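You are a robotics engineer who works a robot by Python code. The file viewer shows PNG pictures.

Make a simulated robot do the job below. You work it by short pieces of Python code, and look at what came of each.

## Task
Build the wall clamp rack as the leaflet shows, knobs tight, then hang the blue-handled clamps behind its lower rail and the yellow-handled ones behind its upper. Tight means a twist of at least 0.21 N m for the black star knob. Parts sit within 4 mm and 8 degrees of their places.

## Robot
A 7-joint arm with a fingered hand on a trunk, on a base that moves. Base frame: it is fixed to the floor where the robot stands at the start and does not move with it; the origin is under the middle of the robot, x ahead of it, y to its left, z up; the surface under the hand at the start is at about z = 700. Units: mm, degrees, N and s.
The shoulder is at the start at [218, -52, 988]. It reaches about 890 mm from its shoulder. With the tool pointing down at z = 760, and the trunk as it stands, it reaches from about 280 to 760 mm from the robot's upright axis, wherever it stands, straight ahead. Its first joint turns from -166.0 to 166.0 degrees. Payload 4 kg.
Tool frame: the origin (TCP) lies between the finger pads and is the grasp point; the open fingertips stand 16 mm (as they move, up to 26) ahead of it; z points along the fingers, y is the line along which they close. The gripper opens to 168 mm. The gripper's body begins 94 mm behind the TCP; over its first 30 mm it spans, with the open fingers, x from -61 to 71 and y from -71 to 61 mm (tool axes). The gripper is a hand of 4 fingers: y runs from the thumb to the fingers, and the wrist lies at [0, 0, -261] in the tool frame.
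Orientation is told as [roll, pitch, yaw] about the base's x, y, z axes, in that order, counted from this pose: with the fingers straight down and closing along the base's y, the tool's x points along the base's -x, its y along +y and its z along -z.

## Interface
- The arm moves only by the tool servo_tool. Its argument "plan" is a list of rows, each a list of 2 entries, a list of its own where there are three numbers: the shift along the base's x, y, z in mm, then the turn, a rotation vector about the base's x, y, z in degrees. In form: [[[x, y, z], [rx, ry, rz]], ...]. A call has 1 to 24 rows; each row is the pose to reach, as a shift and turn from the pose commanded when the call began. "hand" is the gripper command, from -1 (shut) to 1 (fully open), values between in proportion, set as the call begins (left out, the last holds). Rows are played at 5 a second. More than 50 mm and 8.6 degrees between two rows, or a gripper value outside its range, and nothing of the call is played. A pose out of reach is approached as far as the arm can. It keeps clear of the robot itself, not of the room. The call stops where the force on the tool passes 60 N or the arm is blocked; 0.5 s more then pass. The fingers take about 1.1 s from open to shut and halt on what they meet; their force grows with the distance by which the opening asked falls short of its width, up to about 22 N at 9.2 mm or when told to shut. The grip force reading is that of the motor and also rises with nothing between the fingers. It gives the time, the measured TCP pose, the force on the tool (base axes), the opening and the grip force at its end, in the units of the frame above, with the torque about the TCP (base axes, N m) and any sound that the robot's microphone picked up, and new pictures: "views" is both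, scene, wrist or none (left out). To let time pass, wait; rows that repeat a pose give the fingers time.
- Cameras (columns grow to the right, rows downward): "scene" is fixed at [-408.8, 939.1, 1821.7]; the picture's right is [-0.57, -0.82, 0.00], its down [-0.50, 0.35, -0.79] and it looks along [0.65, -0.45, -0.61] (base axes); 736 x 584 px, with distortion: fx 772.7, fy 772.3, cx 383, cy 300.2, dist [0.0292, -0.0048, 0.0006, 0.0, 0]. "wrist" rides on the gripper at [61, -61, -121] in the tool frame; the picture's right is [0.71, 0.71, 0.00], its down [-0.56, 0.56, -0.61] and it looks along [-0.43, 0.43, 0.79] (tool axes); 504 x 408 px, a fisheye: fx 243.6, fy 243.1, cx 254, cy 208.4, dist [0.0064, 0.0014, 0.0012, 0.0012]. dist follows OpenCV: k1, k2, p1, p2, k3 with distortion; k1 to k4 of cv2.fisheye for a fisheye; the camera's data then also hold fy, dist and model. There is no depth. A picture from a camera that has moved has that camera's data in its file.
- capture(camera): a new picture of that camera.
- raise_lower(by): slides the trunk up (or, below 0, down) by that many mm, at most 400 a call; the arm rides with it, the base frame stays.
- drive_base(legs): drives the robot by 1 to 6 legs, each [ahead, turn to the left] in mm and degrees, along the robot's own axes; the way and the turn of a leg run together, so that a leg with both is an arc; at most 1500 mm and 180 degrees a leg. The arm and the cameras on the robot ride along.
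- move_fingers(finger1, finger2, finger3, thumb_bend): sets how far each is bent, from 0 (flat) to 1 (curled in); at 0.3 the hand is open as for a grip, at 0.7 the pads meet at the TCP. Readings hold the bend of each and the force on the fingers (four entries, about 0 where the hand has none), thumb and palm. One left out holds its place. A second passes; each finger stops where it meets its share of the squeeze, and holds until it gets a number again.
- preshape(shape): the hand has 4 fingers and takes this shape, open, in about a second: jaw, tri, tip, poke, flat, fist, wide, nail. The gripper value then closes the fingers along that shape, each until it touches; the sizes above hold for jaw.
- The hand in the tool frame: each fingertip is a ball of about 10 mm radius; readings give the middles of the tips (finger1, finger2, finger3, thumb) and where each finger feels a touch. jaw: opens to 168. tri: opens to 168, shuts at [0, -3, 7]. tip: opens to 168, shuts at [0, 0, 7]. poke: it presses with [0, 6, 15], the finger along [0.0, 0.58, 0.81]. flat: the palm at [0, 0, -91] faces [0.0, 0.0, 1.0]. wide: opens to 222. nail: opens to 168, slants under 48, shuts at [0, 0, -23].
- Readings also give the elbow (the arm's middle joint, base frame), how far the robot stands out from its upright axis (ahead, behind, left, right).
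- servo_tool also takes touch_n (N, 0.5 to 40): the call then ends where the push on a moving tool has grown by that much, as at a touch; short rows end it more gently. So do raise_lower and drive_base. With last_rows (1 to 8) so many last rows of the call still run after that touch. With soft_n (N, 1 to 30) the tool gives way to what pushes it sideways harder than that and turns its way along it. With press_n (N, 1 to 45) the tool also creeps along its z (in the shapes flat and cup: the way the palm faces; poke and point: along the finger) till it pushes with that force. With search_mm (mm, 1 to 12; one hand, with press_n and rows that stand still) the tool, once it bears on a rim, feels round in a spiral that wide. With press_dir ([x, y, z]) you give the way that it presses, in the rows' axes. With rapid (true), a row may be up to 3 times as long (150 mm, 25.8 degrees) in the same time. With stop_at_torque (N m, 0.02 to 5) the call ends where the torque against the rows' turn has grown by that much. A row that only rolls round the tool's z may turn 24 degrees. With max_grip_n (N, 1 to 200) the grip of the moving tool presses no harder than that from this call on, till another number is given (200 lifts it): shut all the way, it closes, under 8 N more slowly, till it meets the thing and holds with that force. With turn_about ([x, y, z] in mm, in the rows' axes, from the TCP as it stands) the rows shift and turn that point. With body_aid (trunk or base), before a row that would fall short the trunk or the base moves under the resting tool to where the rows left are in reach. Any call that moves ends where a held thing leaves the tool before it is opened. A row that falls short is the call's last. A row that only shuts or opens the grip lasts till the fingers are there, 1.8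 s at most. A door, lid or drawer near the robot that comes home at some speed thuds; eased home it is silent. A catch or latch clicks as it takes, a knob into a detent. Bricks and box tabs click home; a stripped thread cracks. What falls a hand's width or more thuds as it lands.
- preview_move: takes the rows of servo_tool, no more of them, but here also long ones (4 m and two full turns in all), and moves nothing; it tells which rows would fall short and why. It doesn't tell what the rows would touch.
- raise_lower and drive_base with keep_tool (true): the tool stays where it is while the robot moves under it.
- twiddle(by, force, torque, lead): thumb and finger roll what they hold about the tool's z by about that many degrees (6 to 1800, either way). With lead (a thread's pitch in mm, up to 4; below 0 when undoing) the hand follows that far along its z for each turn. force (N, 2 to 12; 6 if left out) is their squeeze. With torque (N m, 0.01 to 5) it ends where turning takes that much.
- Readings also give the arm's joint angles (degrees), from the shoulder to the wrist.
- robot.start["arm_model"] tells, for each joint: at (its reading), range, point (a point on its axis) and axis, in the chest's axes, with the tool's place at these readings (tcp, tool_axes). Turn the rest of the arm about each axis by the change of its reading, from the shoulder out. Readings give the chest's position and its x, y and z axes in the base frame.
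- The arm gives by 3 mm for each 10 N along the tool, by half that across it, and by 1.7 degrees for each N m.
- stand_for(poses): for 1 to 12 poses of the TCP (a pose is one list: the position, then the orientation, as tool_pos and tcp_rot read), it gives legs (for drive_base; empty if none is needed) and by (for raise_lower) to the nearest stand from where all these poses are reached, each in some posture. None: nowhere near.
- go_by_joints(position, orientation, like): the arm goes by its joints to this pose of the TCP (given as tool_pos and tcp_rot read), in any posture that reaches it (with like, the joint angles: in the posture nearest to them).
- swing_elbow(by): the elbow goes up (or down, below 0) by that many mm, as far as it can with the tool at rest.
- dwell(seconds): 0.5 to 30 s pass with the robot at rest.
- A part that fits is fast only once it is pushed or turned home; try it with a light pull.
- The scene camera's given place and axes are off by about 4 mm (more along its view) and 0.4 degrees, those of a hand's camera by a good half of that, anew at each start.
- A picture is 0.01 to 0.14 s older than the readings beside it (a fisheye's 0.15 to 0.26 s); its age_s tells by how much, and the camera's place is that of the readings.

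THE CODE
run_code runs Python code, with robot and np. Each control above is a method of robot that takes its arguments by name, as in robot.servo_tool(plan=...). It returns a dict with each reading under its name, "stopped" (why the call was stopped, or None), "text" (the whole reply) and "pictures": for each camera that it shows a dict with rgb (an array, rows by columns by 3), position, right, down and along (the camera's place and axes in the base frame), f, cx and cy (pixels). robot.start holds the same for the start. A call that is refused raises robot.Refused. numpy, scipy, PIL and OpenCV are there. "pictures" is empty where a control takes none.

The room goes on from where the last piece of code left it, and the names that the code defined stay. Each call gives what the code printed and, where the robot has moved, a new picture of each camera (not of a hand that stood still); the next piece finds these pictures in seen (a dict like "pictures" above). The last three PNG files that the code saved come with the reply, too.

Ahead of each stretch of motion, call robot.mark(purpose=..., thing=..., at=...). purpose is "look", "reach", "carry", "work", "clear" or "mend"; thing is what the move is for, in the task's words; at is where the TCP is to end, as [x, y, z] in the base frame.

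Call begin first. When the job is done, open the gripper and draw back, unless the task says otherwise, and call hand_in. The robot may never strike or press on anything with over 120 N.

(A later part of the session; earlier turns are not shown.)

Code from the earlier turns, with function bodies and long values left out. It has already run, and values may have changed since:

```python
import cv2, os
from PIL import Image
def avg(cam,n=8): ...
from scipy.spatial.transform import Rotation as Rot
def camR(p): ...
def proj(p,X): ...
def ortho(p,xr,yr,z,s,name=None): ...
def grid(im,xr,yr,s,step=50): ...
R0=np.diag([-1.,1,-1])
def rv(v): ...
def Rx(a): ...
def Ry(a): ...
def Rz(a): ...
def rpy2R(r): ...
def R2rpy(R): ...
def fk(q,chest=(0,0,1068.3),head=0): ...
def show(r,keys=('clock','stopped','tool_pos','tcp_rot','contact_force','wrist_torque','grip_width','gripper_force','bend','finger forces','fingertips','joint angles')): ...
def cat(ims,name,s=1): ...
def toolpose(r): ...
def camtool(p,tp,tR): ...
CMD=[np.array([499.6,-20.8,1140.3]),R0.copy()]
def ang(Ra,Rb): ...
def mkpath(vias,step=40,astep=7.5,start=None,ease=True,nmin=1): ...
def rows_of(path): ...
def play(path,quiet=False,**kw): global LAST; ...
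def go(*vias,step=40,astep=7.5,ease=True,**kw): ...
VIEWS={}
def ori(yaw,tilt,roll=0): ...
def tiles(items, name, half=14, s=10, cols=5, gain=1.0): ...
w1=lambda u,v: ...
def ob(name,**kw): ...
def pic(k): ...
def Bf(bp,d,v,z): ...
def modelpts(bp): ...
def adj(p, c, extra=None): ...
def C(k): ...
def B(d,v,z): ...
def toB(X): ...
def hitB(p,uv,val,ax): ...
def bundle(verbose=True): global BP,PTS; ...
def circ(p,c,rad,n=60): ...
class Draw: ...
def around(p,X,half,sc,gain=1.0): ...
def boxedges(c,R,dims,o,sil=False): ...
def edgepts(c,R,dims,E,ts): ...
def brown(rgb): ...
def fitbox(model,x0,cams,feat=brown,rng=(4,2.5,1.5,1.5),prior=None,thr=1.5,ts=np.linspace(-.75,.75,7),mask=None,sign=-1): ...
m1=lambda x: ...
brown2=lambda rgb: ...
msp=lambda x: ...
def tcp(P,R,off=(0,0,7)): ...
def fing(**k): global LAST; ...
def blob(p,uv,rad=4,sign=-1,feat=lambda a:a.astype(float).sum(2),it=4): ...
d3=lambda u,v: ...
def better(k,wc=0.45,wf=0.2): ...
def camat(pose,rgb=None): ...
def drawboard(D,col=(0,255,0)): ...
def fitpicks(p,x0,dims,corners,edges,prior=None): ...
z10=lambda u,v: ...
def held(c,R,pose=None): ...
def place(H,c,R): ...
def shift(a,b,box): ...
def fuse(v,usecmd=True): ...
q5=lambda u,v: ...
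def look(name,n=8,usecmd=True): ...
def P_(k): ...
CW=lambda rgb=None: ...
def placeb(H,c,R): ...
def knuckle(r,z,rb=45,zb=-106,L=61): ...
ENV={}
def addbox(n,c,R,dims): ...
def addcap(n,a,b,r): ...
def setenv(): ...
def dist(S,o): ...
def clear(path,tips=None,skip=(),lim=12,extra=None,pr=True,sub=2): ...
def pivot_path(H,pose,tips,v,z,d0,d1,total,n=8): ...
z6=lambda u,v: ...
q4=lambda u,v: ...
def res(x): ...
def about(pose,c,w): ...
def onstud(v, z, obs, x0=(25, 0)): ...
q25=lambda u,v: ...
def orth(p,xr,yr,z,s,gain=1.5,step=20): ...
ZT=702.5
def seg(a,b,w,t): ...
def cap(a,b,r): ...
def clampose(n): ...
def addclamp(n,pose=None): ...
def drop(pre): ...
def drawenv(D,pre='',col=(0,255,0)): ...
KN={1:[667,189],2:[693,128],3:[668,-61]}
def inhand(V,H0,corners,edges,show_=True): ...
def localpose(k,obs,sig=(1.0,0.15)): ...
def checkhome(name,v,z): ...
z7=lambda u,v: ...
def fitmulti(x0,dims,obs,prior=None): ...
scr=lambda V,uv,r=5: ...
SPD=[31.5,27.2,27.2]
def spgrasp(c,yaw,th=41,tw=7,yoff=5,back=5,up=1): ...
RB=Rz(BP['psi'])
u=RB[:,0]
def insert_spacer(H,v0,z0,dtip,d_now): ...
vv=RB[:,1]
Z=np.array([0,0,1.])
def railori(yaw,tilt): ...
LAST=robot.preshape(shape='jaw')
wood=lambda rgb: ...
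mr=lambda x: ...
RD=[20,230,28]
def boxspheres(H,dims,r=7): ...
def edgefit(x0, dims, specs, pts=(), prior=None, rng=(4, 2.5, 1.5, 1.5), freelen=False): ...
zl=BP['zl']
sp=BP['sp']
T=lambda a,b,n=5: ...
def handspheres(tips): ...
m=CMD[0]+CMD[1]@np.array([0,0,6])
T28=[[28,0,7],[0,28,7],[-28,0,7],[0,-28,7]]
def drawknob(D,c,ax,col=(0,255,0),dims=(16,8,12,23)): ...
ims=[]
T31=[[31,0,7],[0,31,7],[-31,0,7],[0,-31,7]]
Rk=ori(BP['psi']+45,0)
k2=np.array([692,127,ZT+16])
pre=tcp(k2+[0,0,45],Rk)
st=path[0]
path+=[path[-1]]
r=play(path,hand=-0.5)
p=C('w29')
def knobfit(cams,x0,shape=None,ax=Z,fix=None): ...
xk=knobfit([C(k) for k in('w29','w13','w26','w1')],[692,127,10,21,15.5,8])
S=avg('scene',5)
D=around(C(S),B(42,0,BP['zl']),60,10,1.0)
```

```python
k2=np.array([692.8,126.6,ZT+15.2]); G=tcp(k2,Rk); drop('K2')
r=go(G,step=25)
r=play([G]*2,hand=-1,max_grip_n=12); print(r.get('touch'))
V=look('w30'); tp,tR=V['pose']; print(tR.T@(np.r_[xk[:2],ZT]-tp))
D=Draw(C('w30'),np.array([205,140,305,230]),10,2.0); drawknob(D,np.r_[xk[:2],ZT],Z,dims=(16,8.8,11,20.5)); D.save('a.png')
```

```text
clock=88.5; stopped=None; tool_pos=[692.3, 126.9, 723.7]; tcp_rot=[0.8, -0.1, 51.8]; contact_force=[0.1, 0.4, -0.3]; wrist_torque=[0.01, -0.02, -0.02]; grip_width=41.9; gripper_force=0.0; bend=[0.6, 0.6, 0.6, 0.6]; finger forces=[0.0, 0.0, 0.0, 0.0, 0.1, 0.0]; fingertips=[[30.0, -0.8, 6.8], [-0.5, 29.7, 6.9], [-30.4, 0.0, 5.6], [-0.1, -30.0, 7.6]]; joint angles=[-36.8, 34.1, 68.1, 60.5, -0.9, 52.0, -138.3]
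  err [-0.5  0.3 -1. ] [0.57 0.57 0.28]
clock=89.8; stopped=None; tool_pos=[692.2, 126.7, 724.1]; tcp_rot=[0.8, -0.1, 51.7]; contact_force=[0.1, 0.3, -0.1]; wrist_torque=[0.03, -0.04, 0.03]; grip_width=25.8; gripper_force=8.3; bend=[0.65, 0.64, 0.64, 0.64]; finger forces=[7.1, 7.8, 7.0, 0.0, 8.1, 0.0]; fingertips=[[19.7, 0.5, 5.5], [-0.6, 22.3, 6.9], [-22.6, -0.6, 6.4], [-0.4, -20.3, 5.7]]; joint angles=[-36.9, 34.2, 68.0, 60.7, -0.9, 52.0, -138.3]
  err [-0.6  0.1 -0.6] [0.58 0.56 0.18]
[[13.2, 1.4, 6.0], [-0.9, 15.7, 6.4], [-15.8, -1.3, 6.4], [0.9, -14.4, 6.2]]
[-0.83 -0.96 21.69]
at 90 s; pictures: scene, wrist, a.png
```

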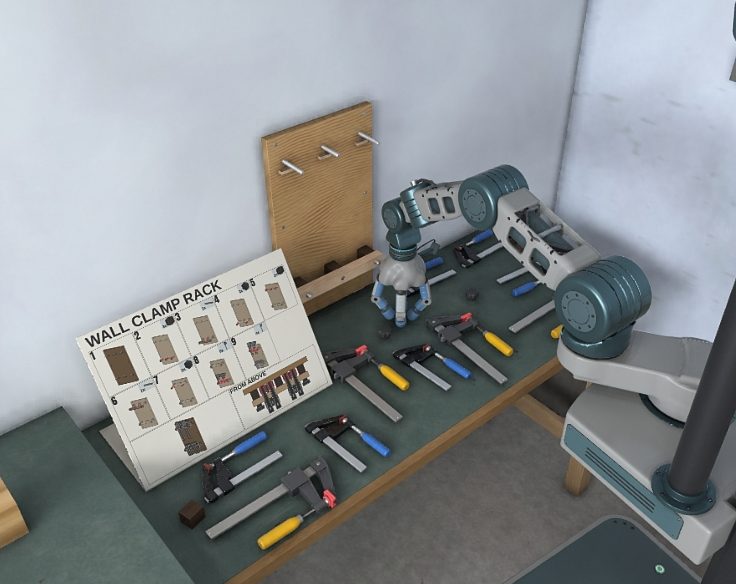

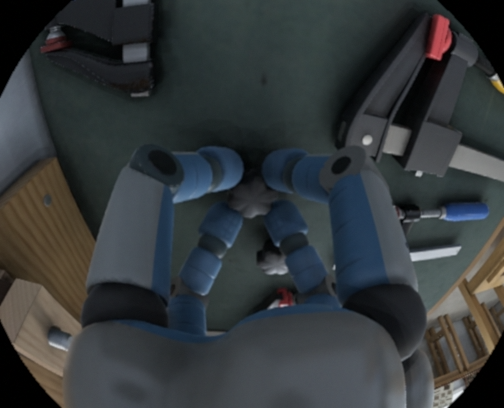

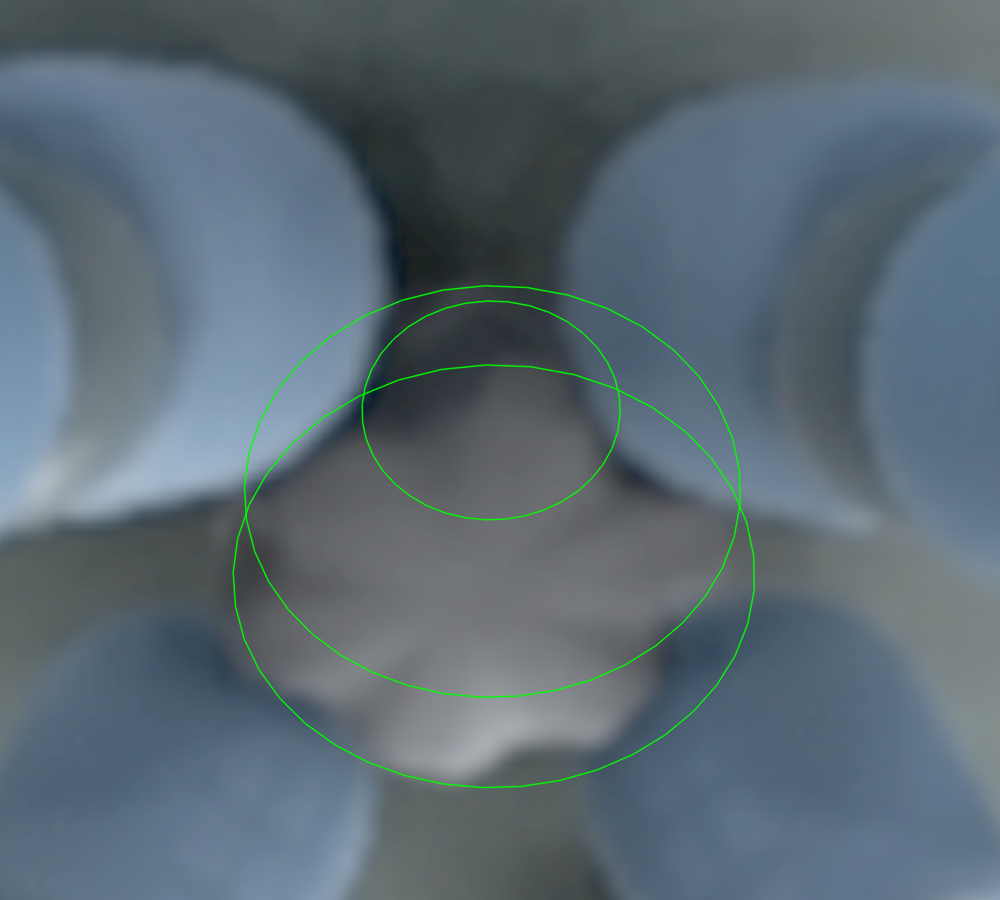

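```python
CMD[1]=rv([.57,.56,.25])@CMD[1]
def hor(phi,up=0,right=0): return Rz(BP['psi']+right)@Ry(-90+up)@R0@Rz(phi)
KO=np.array([-1.3,-0.4,21.7])
v0=-sp
end=tcp(B(70,v0,zl),hor(-68),KO)
robot.mark(purpose='carry',thing='first star knob to the lower right stud',at=end[0].tolist())
path=mkpath([(CMD[0]+[-2,0,30],Rz(BP['psi'])@Ry(-6)@R0@Rz(-47)),tcp(B(108,v0,zl-8),hor(-60,35),KO),end],astep=8.2); path+=[path[-1]]*2; clear(path)
print(len(path),robot.preview_move(plan=rows_of(path))['text'][:60])
r=play(path); print(r.get('touch'),r['text'].split('joints allow')[-1][:60])
V=look('w31'); p=C('w31'); tp,tR=P_('w31')
D=Draw(p,np.array([0,0,504,408]),2.5,1.3); drawboard(D); D.box3(B(42,0,zl),RB,RD,(255,0,255)); D.save('b.png')
D=Draw(CW(V['rgb']),np.array([205,140,305,230]),10,2.0); drawknob(D,KO,-Z,dims=(16,8.8,11,20.5)); D.save('a.png')
```

```text
clear {}
15 every row is in reach
fingertips at the last pose, as now be
clock=93.3; stopped=None; tool_pos=[740.5, 132.6, 819.4]; tcp_rot=[-90.1, -21.8, 96.7]; contact_force=[-0.7, -0.1, 0.1]; wrist_torque=[-0.05, 0.0, 0.0]; grip_width=24.5; gripper_force=12.5; bend=[0.65, 0.64, 0.64, 0.64]; finger forces=[9.2, 11.7, 9.9, 0.0, 11.6, 0.0]; fingertips=[[19.7, 0.5, 5.5], [0.0, 20.6, 7.5], [-22.6, -0.6, 6.4], [-0.4, -20.3, 5.7]]; joint angles=[-110.6, 120.4, 101.8, 30.5, -21.7, -40.4, -172.5]
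  err [ 0.82  2.6  -1.2 ] [-0.19 -0.12  0.15]
[[12.6, 1.1, 5.4], [-0.6, 15.0, 6.9], [-16.2, -0.6, 5.9], [0.8, -13.7, 6.4]]  a turn about the tool's z of: [360.0, 0.0]
trunk travel lef
at 93 s; pictures: scene, wrist, b.png, a.png
```

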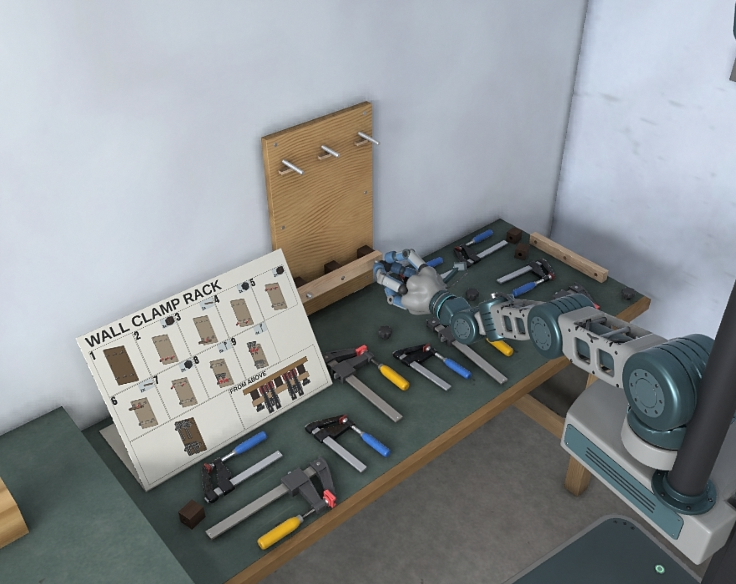

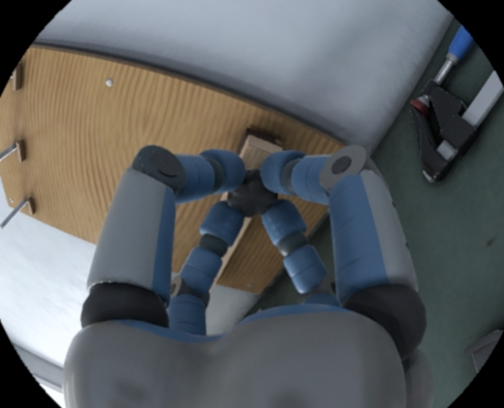

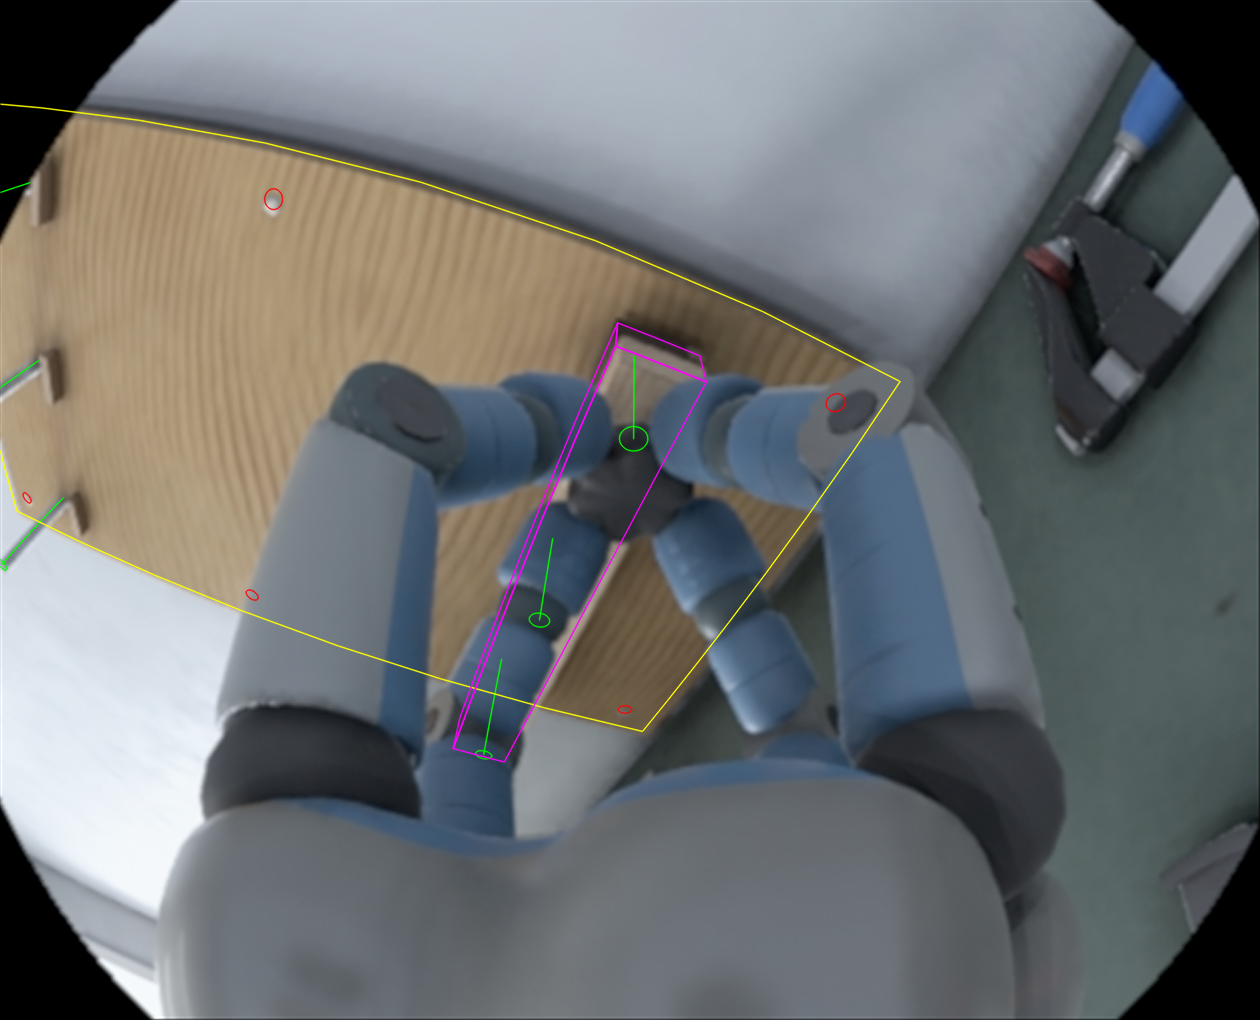

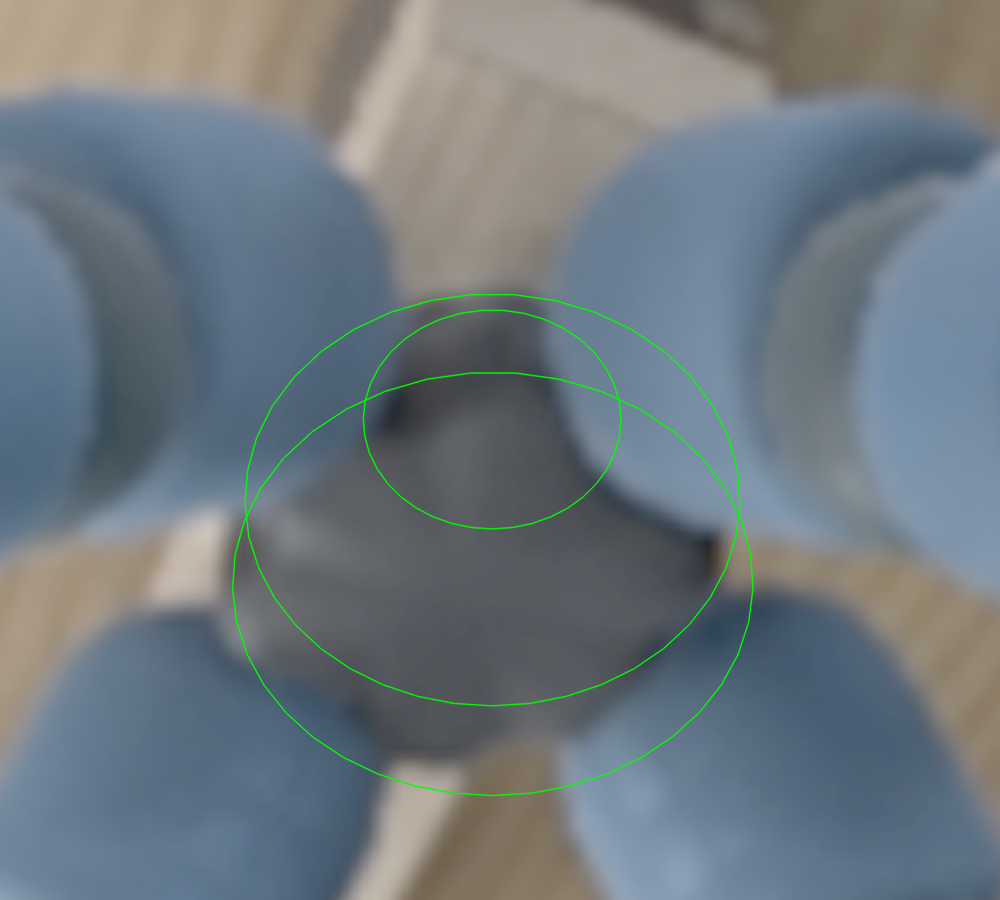

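```python
import inspect,time
print(PTS.keys(), BP)
print(list(VIEWS.keys()))
p=look('w32',12); 
D=Draw(C('w32'),(0,0,504,408),2.5,1.3); drawboard(D); D.save('a.png')
s=avg('scene',8); Ds=Draw(C(s),(200,40,700,480),2.4,1.1); Ds.save('b.png')
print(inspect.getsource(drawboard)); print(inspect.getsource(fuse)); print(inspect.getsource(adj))
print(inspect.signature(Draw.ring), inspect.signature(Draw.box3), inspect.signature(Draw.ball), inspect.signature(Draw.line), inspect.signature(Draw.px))
```

```text
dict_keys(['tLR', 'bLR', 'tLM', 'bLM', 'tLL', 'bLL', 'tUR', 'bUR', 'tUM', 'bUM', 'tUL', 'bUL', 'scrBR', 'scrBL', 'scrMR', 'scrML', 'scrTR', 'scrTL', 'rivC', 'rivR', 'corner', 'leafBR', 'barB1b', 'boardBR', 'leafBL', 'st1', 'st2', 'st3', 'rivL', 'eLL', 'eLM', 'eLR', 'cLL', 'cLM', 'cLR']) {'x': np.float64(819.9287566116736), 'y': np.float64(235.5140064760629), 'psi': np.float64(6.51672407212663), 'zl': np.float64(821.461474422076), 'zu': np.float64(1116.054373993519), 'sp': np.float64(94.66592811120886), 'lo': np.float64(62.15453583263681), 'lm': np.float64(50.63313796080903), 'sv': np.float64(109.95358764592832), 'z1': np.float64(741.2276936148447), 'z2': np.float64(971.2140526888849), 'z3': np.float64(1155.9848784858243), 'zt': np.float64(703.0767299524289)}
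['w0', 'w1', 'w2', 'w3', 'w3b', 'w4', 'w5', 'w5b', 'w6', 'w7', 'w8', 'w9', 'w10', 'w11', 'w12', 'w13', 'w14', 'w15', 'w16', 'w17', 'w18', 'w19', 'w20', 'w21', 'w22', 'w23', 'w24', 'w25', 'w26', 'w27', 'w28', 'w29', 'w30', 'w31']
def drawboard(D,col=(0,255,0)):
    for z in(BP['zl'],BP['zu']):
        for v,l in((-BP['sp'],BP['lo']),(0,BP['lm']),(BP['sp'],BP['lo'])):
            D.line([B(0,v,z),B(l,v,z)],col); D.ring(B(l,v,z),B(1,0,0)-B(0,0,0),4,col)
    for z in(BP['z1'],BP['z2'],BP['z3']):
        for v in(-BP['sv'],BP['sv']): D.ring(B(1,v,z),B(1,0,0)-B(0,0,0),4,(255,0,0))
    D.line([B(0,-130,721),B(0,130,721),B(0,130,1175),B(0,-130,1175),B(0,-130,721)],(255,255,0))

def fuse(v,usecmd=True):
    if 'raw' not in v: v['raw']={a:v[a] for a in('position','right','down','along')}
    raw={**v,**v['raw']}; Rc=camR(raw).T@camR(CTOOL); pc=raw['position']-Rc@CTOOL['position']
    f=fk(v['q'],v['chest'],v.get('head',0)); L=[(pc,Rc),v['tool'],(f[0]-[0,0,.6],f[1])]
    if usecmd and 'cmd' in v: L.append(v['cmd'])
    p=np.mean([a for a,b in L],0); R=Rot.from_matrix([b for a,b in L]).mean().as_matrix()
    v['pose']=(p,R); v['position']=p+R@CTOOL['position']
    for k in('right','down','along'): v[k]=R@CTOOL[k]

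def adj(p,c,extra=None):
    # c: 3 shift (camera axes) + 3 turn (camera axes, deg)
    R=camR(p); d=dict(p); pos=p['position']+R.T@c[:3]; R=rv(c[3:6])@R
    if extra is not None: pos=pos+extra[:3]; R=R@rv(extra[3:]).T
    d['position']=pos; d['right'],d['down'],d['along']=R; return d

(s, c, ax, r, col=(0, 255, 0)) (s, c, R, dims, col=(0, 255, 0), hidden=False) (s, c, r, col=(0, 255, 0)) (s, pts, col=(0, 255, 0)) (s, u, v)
at 93 s; pictures: a.png, b.png
```

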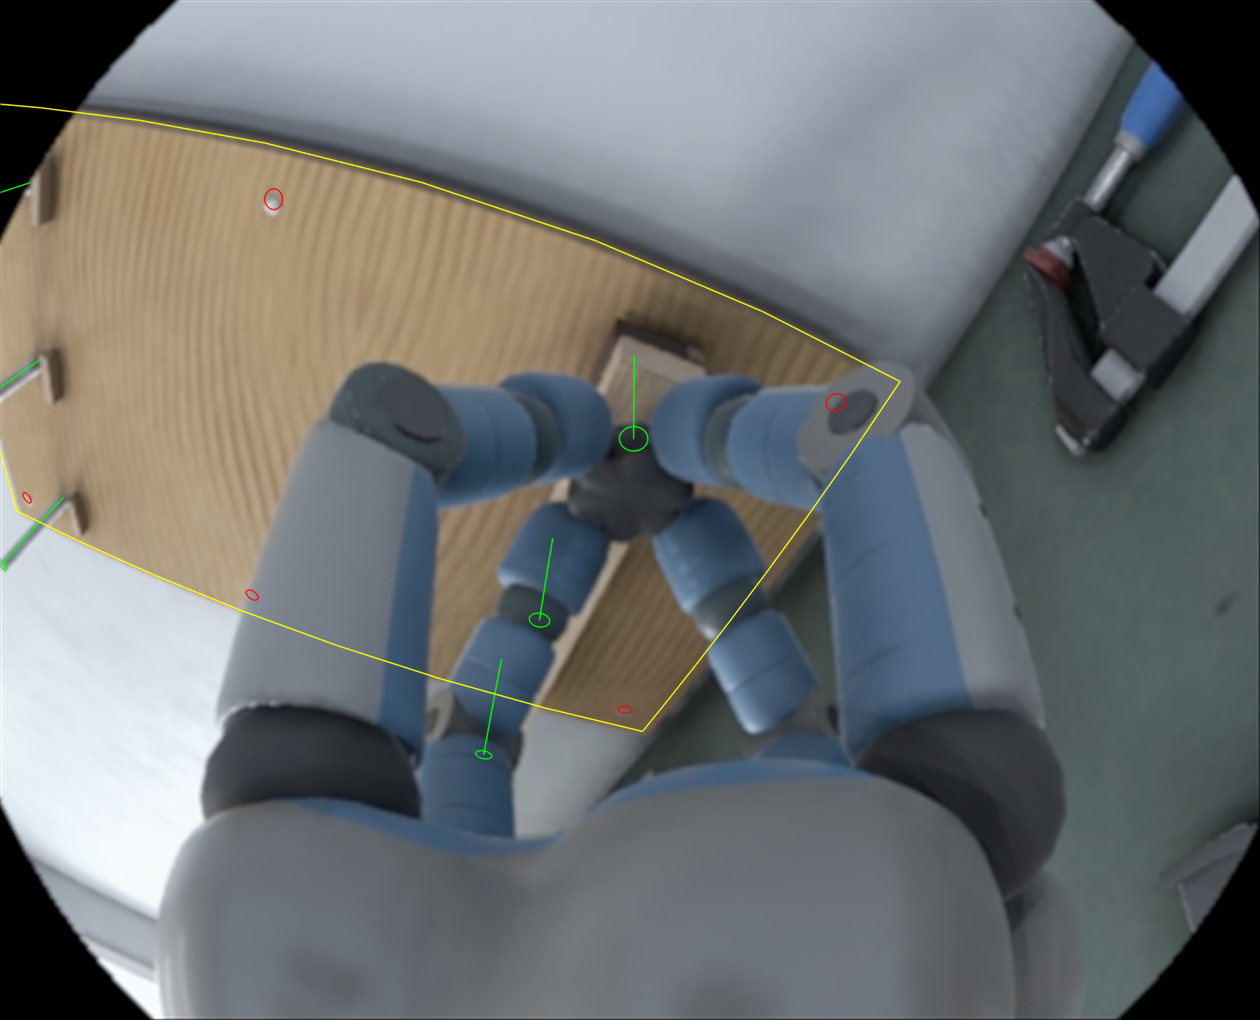

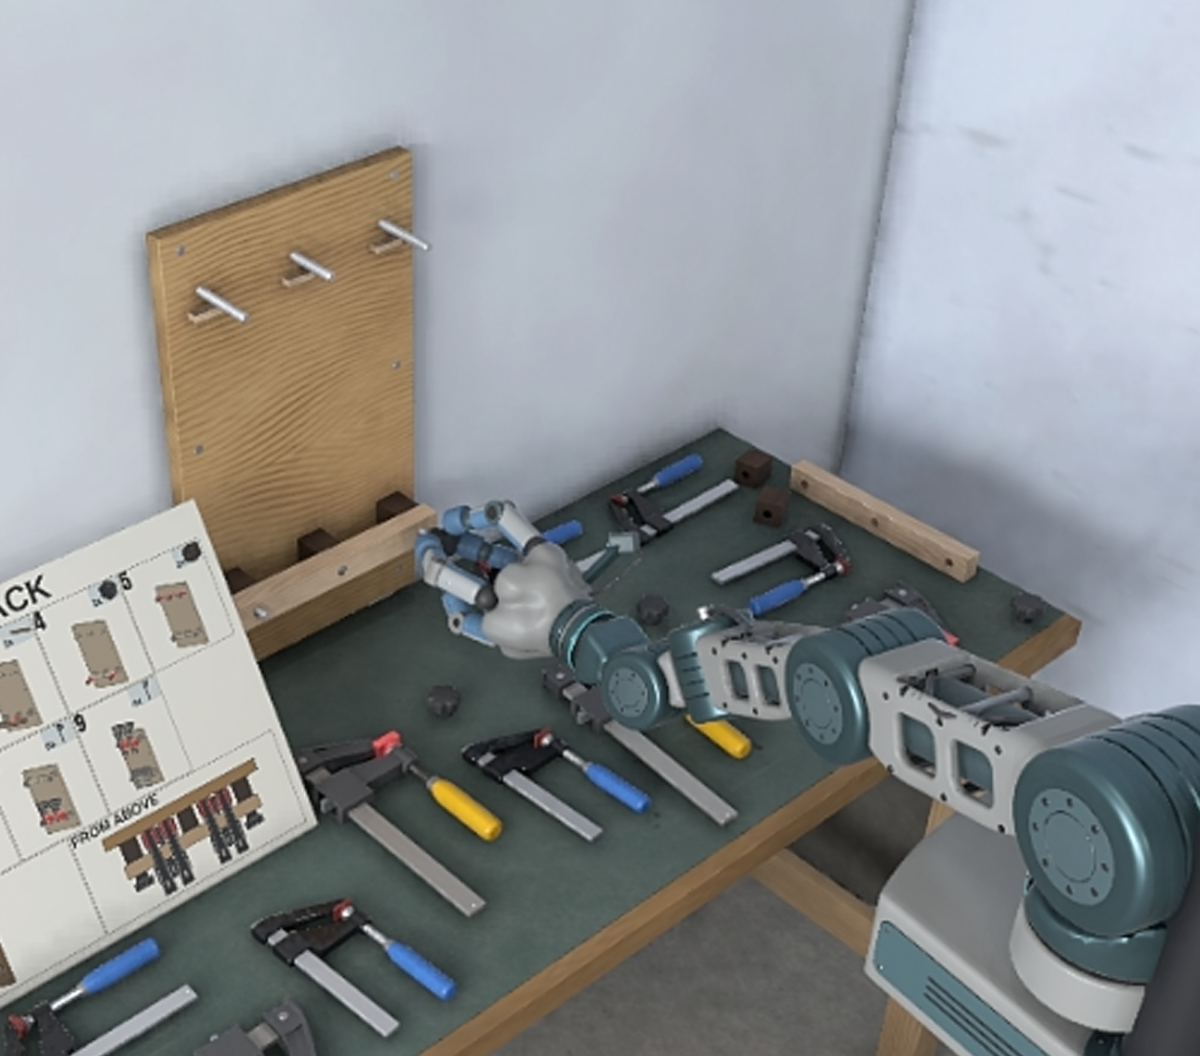

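```python
c=C('w32'); ims=[]
for n in ['scrMR','scrBL','scrML','scrTL','tUL','tUM','scrBR','boardBR']:
    uv=proj(c,PTS[n])[0]; print(n,uv)
    if 8<uv[0]<496:
        D=Draw(c,(int(uv[0])-12,int(uv[1])-12,int(uv[0])+12,int(uv[1])+12),12,1.5); D.ball(PTS[n],1.0); ims.append(D.im)
cv2.imwrite('a.png',np.hstack([i for i in ims][:4])[...,::-1])
D=Draw(c,(205,115,305,235),10,2.2); D.save('b.png')
print(KO, LAST['fingertips'])
```

```text
scrMR [109.23  79.48]
scrBL [249.76 283.62]
scrML [100.67 237.84]
scrTL [ 10.62 198.96]
tUL [  0.55 225.62]
tUM [-11.49 163.38]
scrBR [334.12 160.92]
boardBR [362.59 154.09]
[-1.3 -0.4 21.7] [[19.7, 0.5, 5.5], [0.0, 20.6, 7.5], [-22.6, -0.6, 6.4], [-0.4, -20.3, 5.7]]
at 93 s; pictures: a.png, b.png
```

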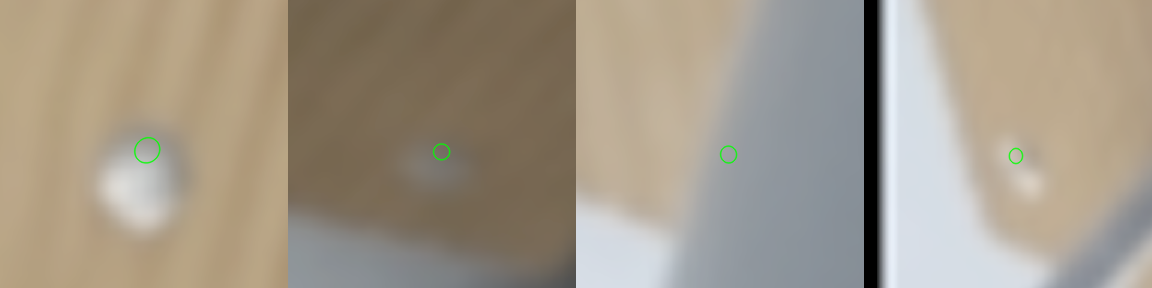

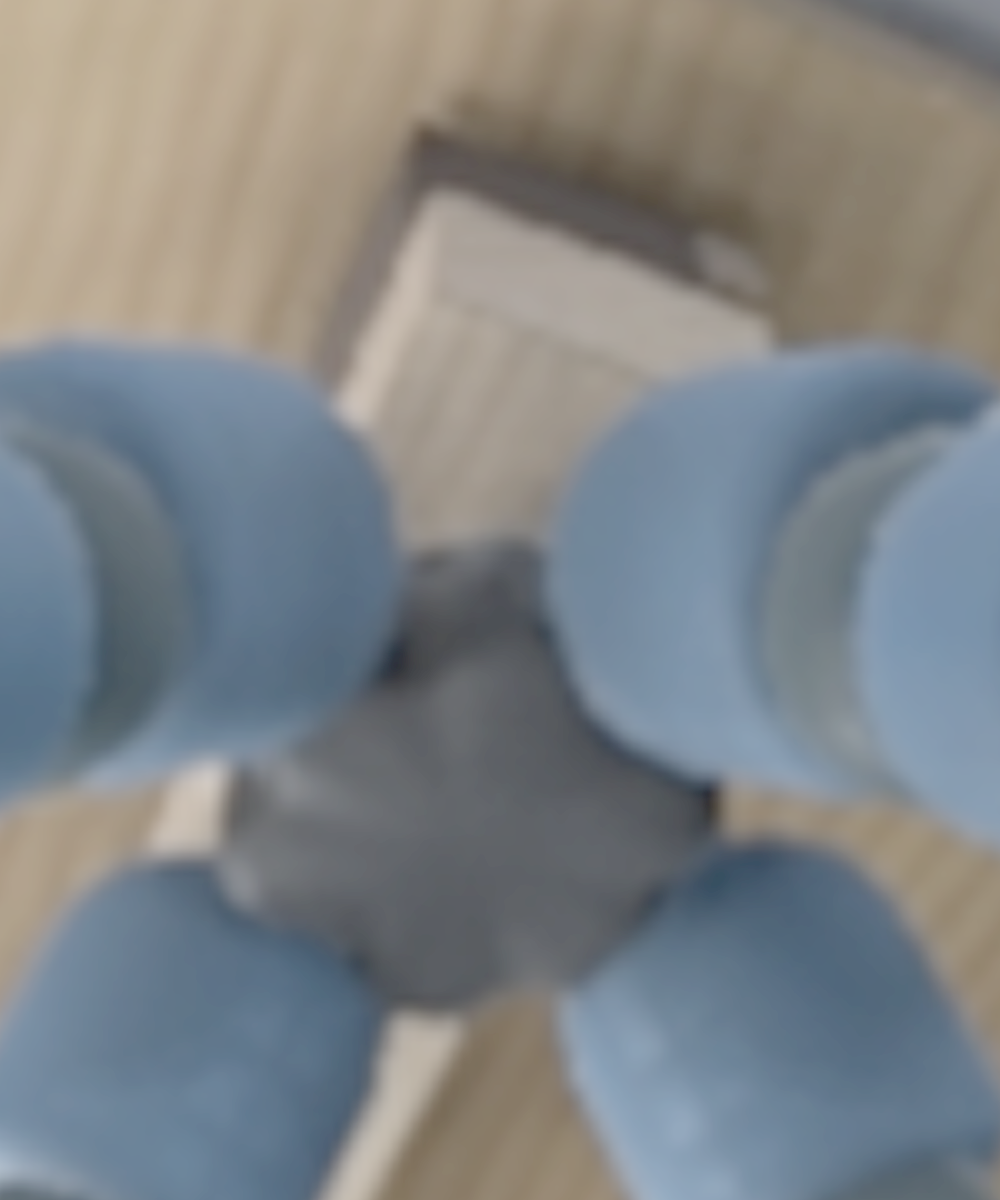

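```python
tp=localpose('w32',{'scrMR':(108.85,82.0),'scrBL':(249.4,285.0),'scrTL':(11.2,200.2)},sig=(1.5,0.15))
print('real-cmd',RB.T@(tp[0]-CMD[0]),np.degrees(Rot.from_matrix(tp[1]@CMD[1].T).as_rotvec()))
print('RB',RB)
c=C('w32')
D=Draw(c,(205,115,305,235),10,2.2); D.box3(B(42,0,zl),RB,[20,230,28]); D.box3(B(15.9,-sp,zl),RB,SPD,(255,255,0))
D.ring(B(62,-sp,zl),u,4,(255,0,0))
ct=CW(c['rgb']); D2=Draw(ct,(205,115,305,235),10,2.2)
for ko,col in(((-1.3,-.4,21.7),(0,255,0)),):
    k=np.array(ko); D2.ring(k-[0,0,20.5],Z,14.5,col); D2.ring(k-[0,0,18.5],Z,16,col); D2.ring(k-[0,0,11],Z,16,(255,0,0)); D2.ring(k,Z,8.8,(255,255,0))
cv2.imwrite('a.png',np.hstack([D.im,D2.im])[...,::-1])
print(toB(tp[0]+tp[1]@KO))
```

```text
local [ 0.59 -1.96 -0.01  0.04 -0.07 -0.06] [ 0.18 -0.18  0.16 -0.33 -0.51  0.16]
real-cmd [ 0.9  -1.38 -0.88] [-0.04 -0.2  -0.01]
RB [[ 0.99 -0.11  0.  ]
 [ 0.11  0.99  0.  ]
 [ 0.    0.    1.  ]]
[ 69.11 -96.04 820.65]
at 93 s; pictures: a.png
```

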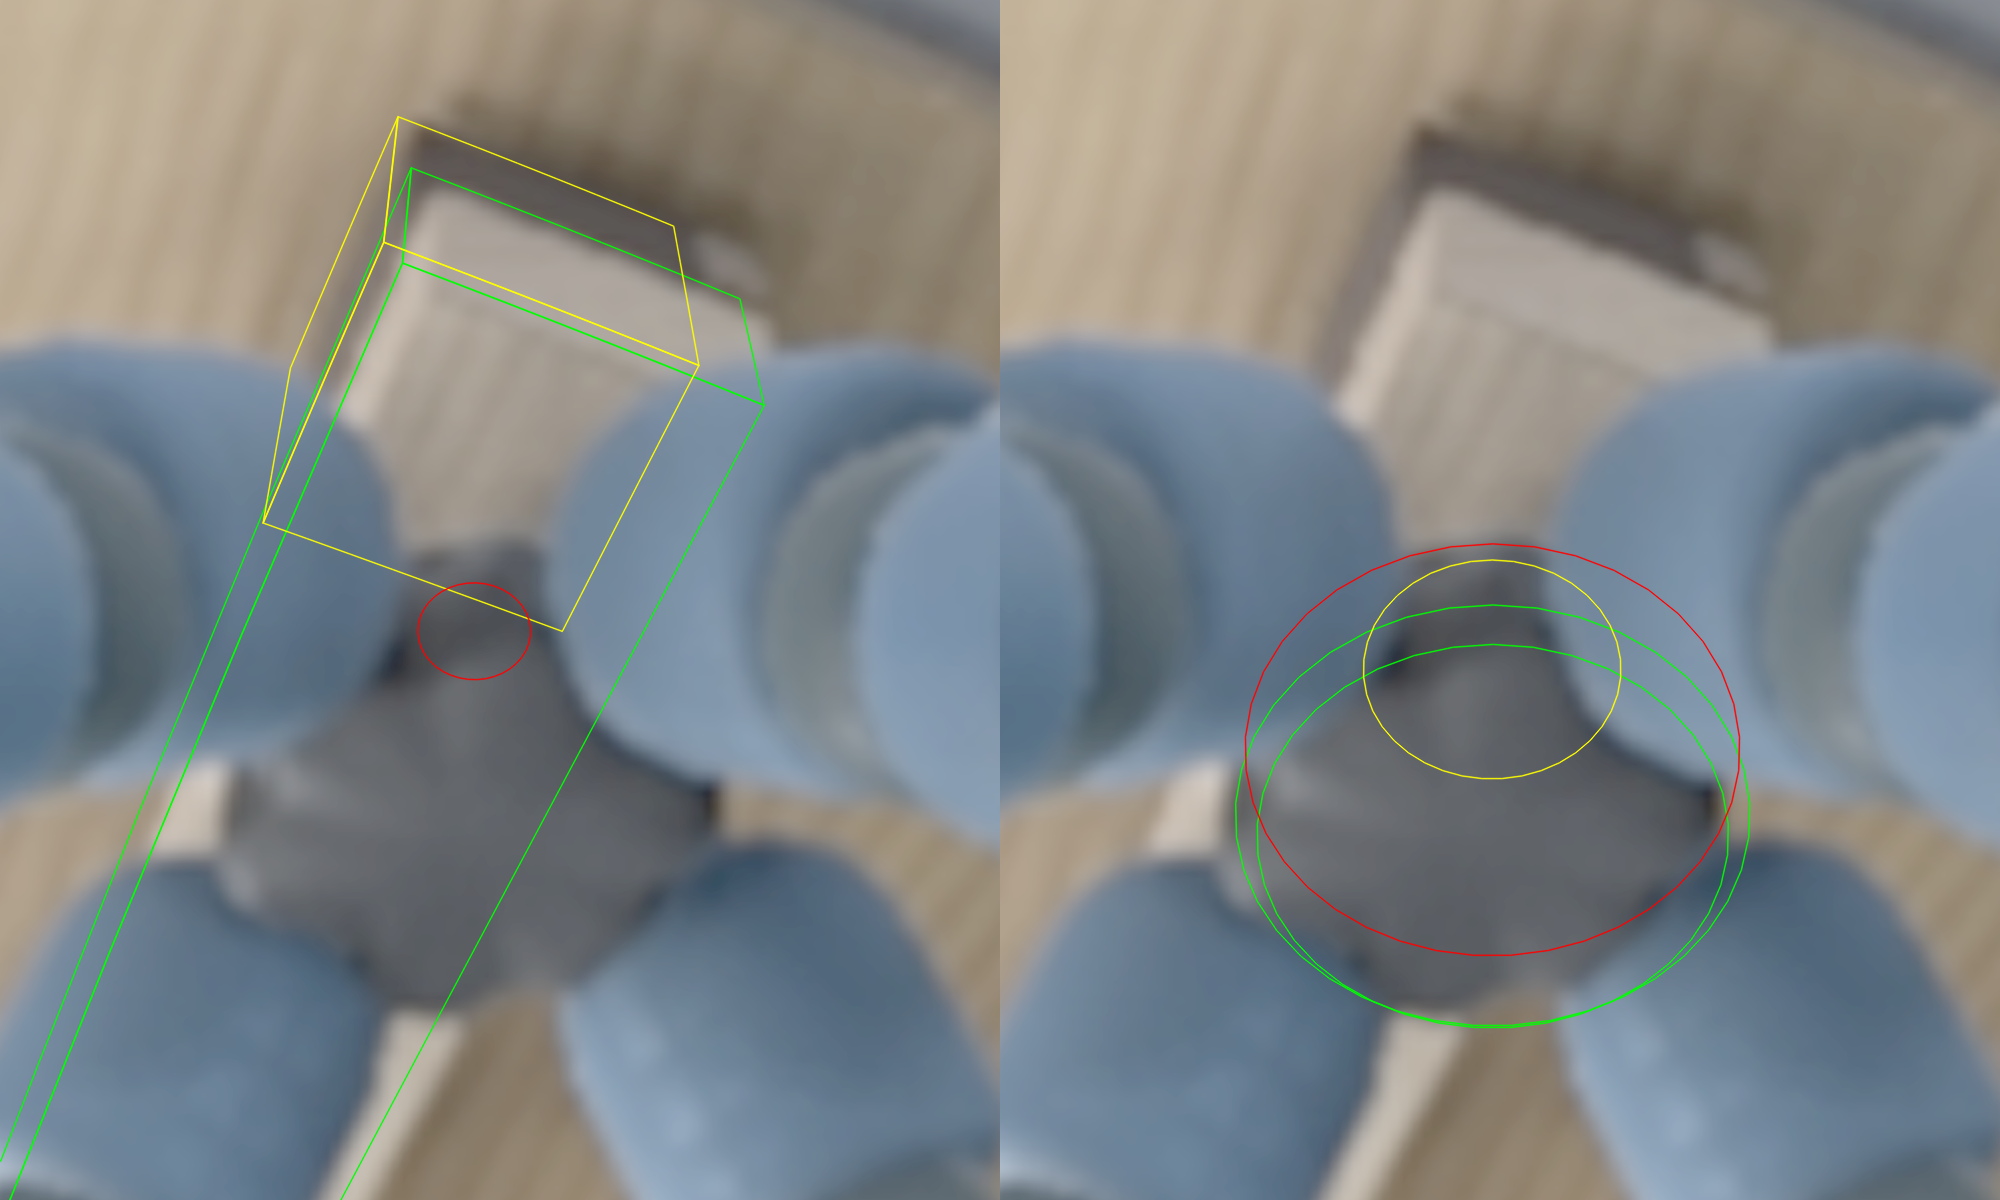

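```python
print(list(ENV.keys()))
KO=np.array([-1.7,-1.9,21.7])
for v_ in(-sp,sp):
  for up in(0,2,4,6):
    for d_ in (62,52):
        path=[tcp(B(d_,v_,zl),hor(ph,up),(0,0,21.7)) for ph in range(-68,293,6)]
        o=clear(path,LAST['fingertips'],skip=('K2','knob'),lim=14,pr=False,sub=1)
        print(round(v_),up,d_,{k:(a,b,-68+6*c) for k,(a,b,c) in o.items()})
Ds=Draw(C(s),(400,220,500,320),10,1.2); S,N=handspheres(LAST['fingertips'])
for x,n in zip(S,N):
    if 'cam' in n: Ds.ball(tp[0]+tp[1]@x[:3],x[3])
Ds.save('a.png')
```

```text
['board', 'wall', 'table', 'studLR', 'studLM', 'studLL', 'studUR', 'studUM', 'studUL', 'leaf', 'Y1bar', 'Y1fj', 'Y1fj2', 'Y1pad', 'Y1col', 'Y1arm', 'Y1boss', 'Y1pin', 'Y1screw', 'Y1handle', 'Y2bar', 'Y2fj', 'Y2fj2', 'Y2pad', 'Y2col', 'Y2arm', 'Y2boss', 'Y2pin', 'Y2screw', 'Y2handle', 'Y3bar', 'Y3fj', 'Y3fj2', 'Y3pad', 'Y3col', 'Y3arm', 'Y3boss', 'Y3pin', 'Y3screw', 'Y3handle', 'Y4bar', 'Y4fj', 'Y4fj2', 'Y4pad', 'Y4col', 'Y4arm', 'Y4boss', 'Y4pin', 'Y4screw', 'Y4handle', 'B1bar', 'B1fj', 'B1fj2', 'B1pad', 'B1col', 'B1arm', 'B1boss', 'B1screw', 'B1handle', 'B2bar', 'B2fj', 'B2fj2', 'B2pad', 'B2col', 'B2arm', 'B2boss', 'B2screw', 'B2handle', 'B3bar', 'B3fj', 'B3fj2', 'B3pad', 'B3col', 'B3arm', 'B3boss', 'B3screw', 'B3handle', 'B4bar', 'B4fj', 'B4fj2', 'B4pad', 'B4col', 'B4arm', 'B4boss', 'B4screw', 'B4handle', 'B5bar', 'B5fj', 'B5fj2', 'B5pad', 'B5col', 'B5arm', 'B5boss', 'B5screw', 'B5handle', 'B6bar', 'B6fj', 'B6fj2', 'B6pad', 'B6col', 'B6arm', 'B6boss', 'B6screw', 'B6handle', 'K1', 'K3', 'S4', 'S5', 'S6', 'S1', 'RB', 'S2', 'S3', 'RL']
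-95 0 62 {'studLR': (13.4, 'f2t', 292), 'Y1fj2': (-3.5, 'cam', 16), 'Y1fj': (-11.8, 'cam', 28), 'Y1bar': (-4.9, 'cam', 28), 'Y1col': (2.9, 'cam', 34), 'table': (6.1, 'cam', 46), 'B4fj2': (5.2, 'cam', 70), 'B4fj': (9.3, 'cam', 76)}
-95 0 52 {'studLR': (8.1, 'f1t', -68), 'RL': (4.2, 'f2t', 160), 'Y1fj2': (-1.9, 'cam', 16), 'Y1bar': (-4.6, 'cam', 28), 'Y1fj': (-11.7, 'cam', 28), 'table': (6.1, 'cam', 46), 'Y1col': (12.8, 'cam', 34), 'B4fj2': (12.3, 'cam', 70), 'K1': (12.6, 'cam', 76), 'B4fj': (13.0, 'cam', 76)}
-95 2 62 {'studLR': (13.3, 'f2t', 118), 'Y1fj': (-6.4, 'cam', 28), 'Y1fj2': (1.2, 'cam', 22), 'Y1bar': (0.1, 'cam', 28), 'Y1col': (1.6, 'cam', 34), 'RL': (13.7, 'f2t', 40), 'table': (11.5, 'cam', 46), 'B4fj2': (6.8, 'cam', 64), 'B4fj': (13.1, 'cam', 76)}
-95 2 52 {'studLR': (7.9, 'f2t', -68), 'RL': (3.7, 'f2t', 40), 'Y1fj': (-6.4, 'cam', 28), 'Y1fj2': (2.5, 'cam', 16), 'Y1bar': (0.4, 'cam', 28), 'Y1col': (10.8, 'cam', 34), 'table': (11.5, 'cam', 46), 'B4fj2': (13.7, 'cam', 70)}
-95 4 62 {'studLR': (13.2, 'f2t', 112), 'Y1fj': (-0.9, 'cam', 28), 'Y1fj2': (5.9, 'cam', 22), 'RL': (13.2, 'f2t', 46), 'Y1bar': (5.4, 'cam', 28), 'Y1col': (2.2, 'cam', 34), 'B4fj2': (9.2, 'cam', 58)}
-95 4 52 {'studLR': (7.7, 'f1t', -8), 'RL': (3.2, 'f2t', 40), 'Y1fj': (-1.0, 'cam', 28), 'Y1fj2': (6.7, 'cam', 22), 'Y1bar': (5.6, 'cam', 28), 'Y1col': (10.3, 'cam', 34)}
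-95 6 62 {'studLR': (13.1, 'f2t', 112), 'RL': (12.7, 'f2t', 136), 'Y1fj': (4.5, 'cam', 34), 'Y1fj2': (11.1, 'cam', 22), 'Y1bar': (10.9, 'cam', 28), 'Y1col': (4.6, 'cam', 34), 'B4fj2': (12.5, 'cam', 58)}
-95 6 52 {'studLR': (7.5, 'f2t', 256), 'RL': (2.7, 'f2t', 136), 'Y1fj': (4.2, 'cam', 34), 'Y1fj2': (11.0, 'cam', 22), 'Y1bar': (11.0, 'cam', 28), 'Y1col': (11.3, 'cam', 34)}
95 0 62 {'studLL': (13.4, 'f2t', 292), 'leaf': (-4.2, 'f3p', 274), 'Y2boss': (-6.7, 'cam', 28), 'Y2arm': (-8.5, 'cam', 40), 'Y2screw': (-2.7, 'cam', 22), 'Y2handle': (10.4, 'cam', 22), 'table': (6.1, 'cam', 46), 'Y2col': (-17.2, 'cam', 52), 'Y2bar': (-7.5, 'cam', 58), 'Y2pin': (6.3, 'cam', 70)}
95 0 52 {'studLL': (8.1, 'f1t', -68), 'leaf': (-2.9, 'f3p', 274), 'RL': (4.2, 'f2t', 190), 'Y2boss': (-8.8, 'cam', 28), 'Y2pad': (6.6, 'cam', 28), 'Y2arm': (-13.9, 'cam', 46), 'Y2screw': (-2.5, 'cam', 22), 'Y2fj2': (10.7, 'cam', 22), 'table': (6.1, 'cam', 46), 'Y2col': (-17.2, 'cam', 52), 'Y2bar': (-7.5, 'cam', 58), 'Y2pin': (1.5, 'cam', 70)}
95 2 62 {'studLL': (13.3, 'f2t', 118), 'leaf': (-4.3, 'f3k', 280), 'Y2boss': (-1.4, 'cam', 28), 'Y2screw': (2.4, 'cam', 22), 'Y2arm': (-2.7, 'cam', 40), 'Y2handle': (11.0, 'cam', 22), 'RL': (13.7, 'f2t', 40), 'table': (11.5, 'cam', 46), 'Y2col': (-11.8, 'cam', 52), 'Y2bar': (-2.4, 'cam', 52), 'Y2pin': (12.1, 'cam', 70)}
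95 2 52 {'studLL': (7.9, 'f2t', -68), 'leaf': (-3.0, 'f3p', 274), 'RL': (3.7, 'f2t', 40), 'Y2boss': (-4.5, 'cam', 28), 'Y2screw': (2.4, 'cam', 22), 'Y2pad': (10.8, 'cam', 28), 'Y2arm': (-8.1, 'cam', 46), 'table': (11.5, 'cam', 46), 'Y2col': (-11.8, 'cam', 52), 'Y2bar': (-2.5, 'cam', 52), 'Y2pin': (7.3, 'cam', 70)}
95 4 62 {'studLL': (13.2, 'f2t', 112), 'leaf': (-4.5, 'f3k', 280), 'Y2boss': (4.3, 'cam', 28), 'RL': (13.2, 'f2t', 46), 'Y2arm': (3.3, 'cam', 46), 'Y2screw': (7.7, 'cam', 22), 'Y2handle': (12.6, 'cam', 22), 'Y2col': (-6.1, 'cam', 52), 'Y2bar': (2.7, 'cam', 52)}
95 4 52 {'studLL': (7.7, 'f1t', -8), 'leaf': (-3.0, 'f3p', 274), 'RL': (3.2, 'f2t', 40), 'Y2boss': (0.7, 'cam', 28), 'Y2arm': (-2.0, 'cam', 46), 'Y2screw': (7.7, 'cam', 22), 'Y2col': (-6.4, 'cam', 52), 'Y2bar': (2.7, 'cam', 52), 'Y2pin': (13.1, 'cam', 70)}
95 6 62 {'studLL': (13.1, 'f2t', 112), 'leaf': (-4.7, 'f3k', 274), 'RL': (12.7, 'f2t', 136), 'Y2boss': (10.1, 'cam', 28), 'Y2screw': (12.9, 'cam', 28), 'Y2arm': (9.3, 'cam', 46), 'Y2col': (-0.0, 'cam', 52), 'Y2bar': (8.0, 'cam', 52)}
95 6 52 {'studLL': (7.5, 'f2t', 256), 'leaf': (-3.1, 'f3p', 268), 'RL': (2.7, 'f2t', 136), 'Y2boss': (6.3, 'cam', 28), 'Y2arm': (4.2, 'cam', 46), 'Y2screw': (12.9, 'cam', 28), 'Y2col': (-0.8, 'cam', 52), 'Y2bar': (8.0, 'cam', 52)}
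at 93 s; pictures: a.png
```

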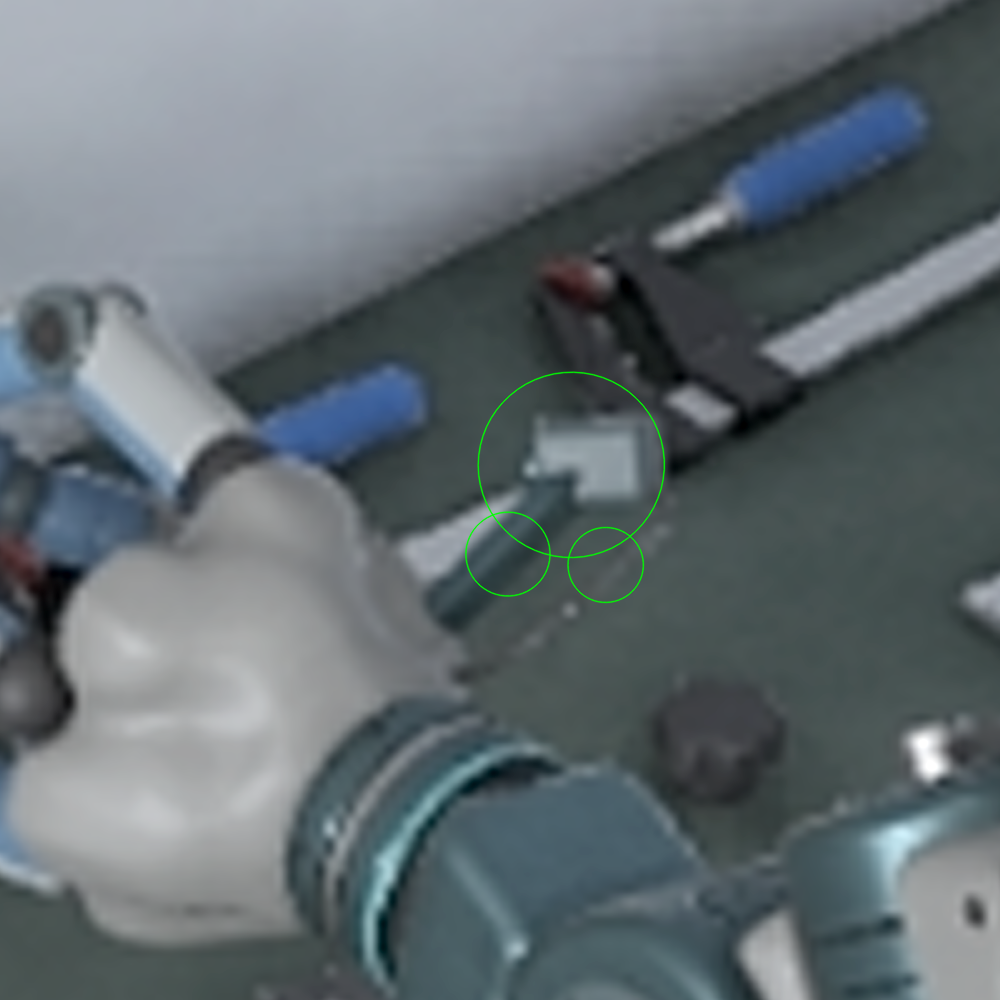

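```python
BIAS=RB@np.array([0.9,-1.9,-0.3])
def kpose(d,v,z,phi,up=0,right=0,ko=None):
    p,R=tcp(B(d,v,z),hor(phi,up,right),KO if ko is None else ko); return (p-BIAS,R)
robot.mark(purpose='carry',thing='black star knob onto lower right stud',at=list(map(float,kpose(58,-sp,zl,-68,2)[0])))
path=[kpose(66,-sp,zl,-68,1)]+[kpose(d,-sp,zl,-68,2) for d in(64.5,63,61.5,60,58.5,57,55.5,54)]
r=play(path,touch_n=3)
print(r['text'][:400]); tp=toolpose(r); print('mouth',toB(tp[0]+tp[1]@KO))
```

```text
!! resync; aim was [754.38 133.79 820.12] [-87.84 -21.99  95.71] | clock: 95.2
clock=95.2; stopped=stopped in row 7: the force on the tool changed by as much as was asked; the commanded pose now lies on the row's line, as far along as the tool got; tool_pos=[747.9, 133.3, 820.8]; tcp_rot=[-88.0, -22.0, 95.8]; contact_force=[0.0, -0.4, -0.1]; wrist_torque=[-0.01, -0.06, -0.01]; grip_width=24.6; gripper_force=12.1; bend=[0.65, 0.64, 0.64, 0.64]; finger forces=[10.1, 12.0, 10.5, 0.0, 12.9, 0.1]; fingertips=[[19.7, 0.5, 5.5], [0.0, 20.6, 7.5], [-22.6, -0.6, 6.4], [-0.4, -20.3, 5.7]]; joint angles=[-108.7, 118.2, 100.4, 31.0, -20.5, -37.7, -171.4]
clock: 95.2
tool_pos: [747.9, 133.3, 820.8]
tcp_rot: [-88.0, -22.0, 95.8]
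contact_force: [0.0, -0.4, -0.1]
wrist_torque: [-0.01, -0.06, -0.01]
grip_width: 24.6
gripper_force: 12.1
shape: jaw
bend: [0.65, 0.64, 0.64, 0.64]
finger forces: [10.1, 12.0, 10.5, 0.0, 12.9, 0.1]
fingertips: [[19.7, 0.5, 5.5], [0.0, 20.6, 7.5], [-22.6, -0.6, 6.4], [-0.4, -20.3, 5.7]]
touch: [[12.8, 1.4, 5.6], [-0.7, 15.1, 
mouth [ 61.4 -92.5 822.5]
at 95 s; pictures: scene, wrist
```

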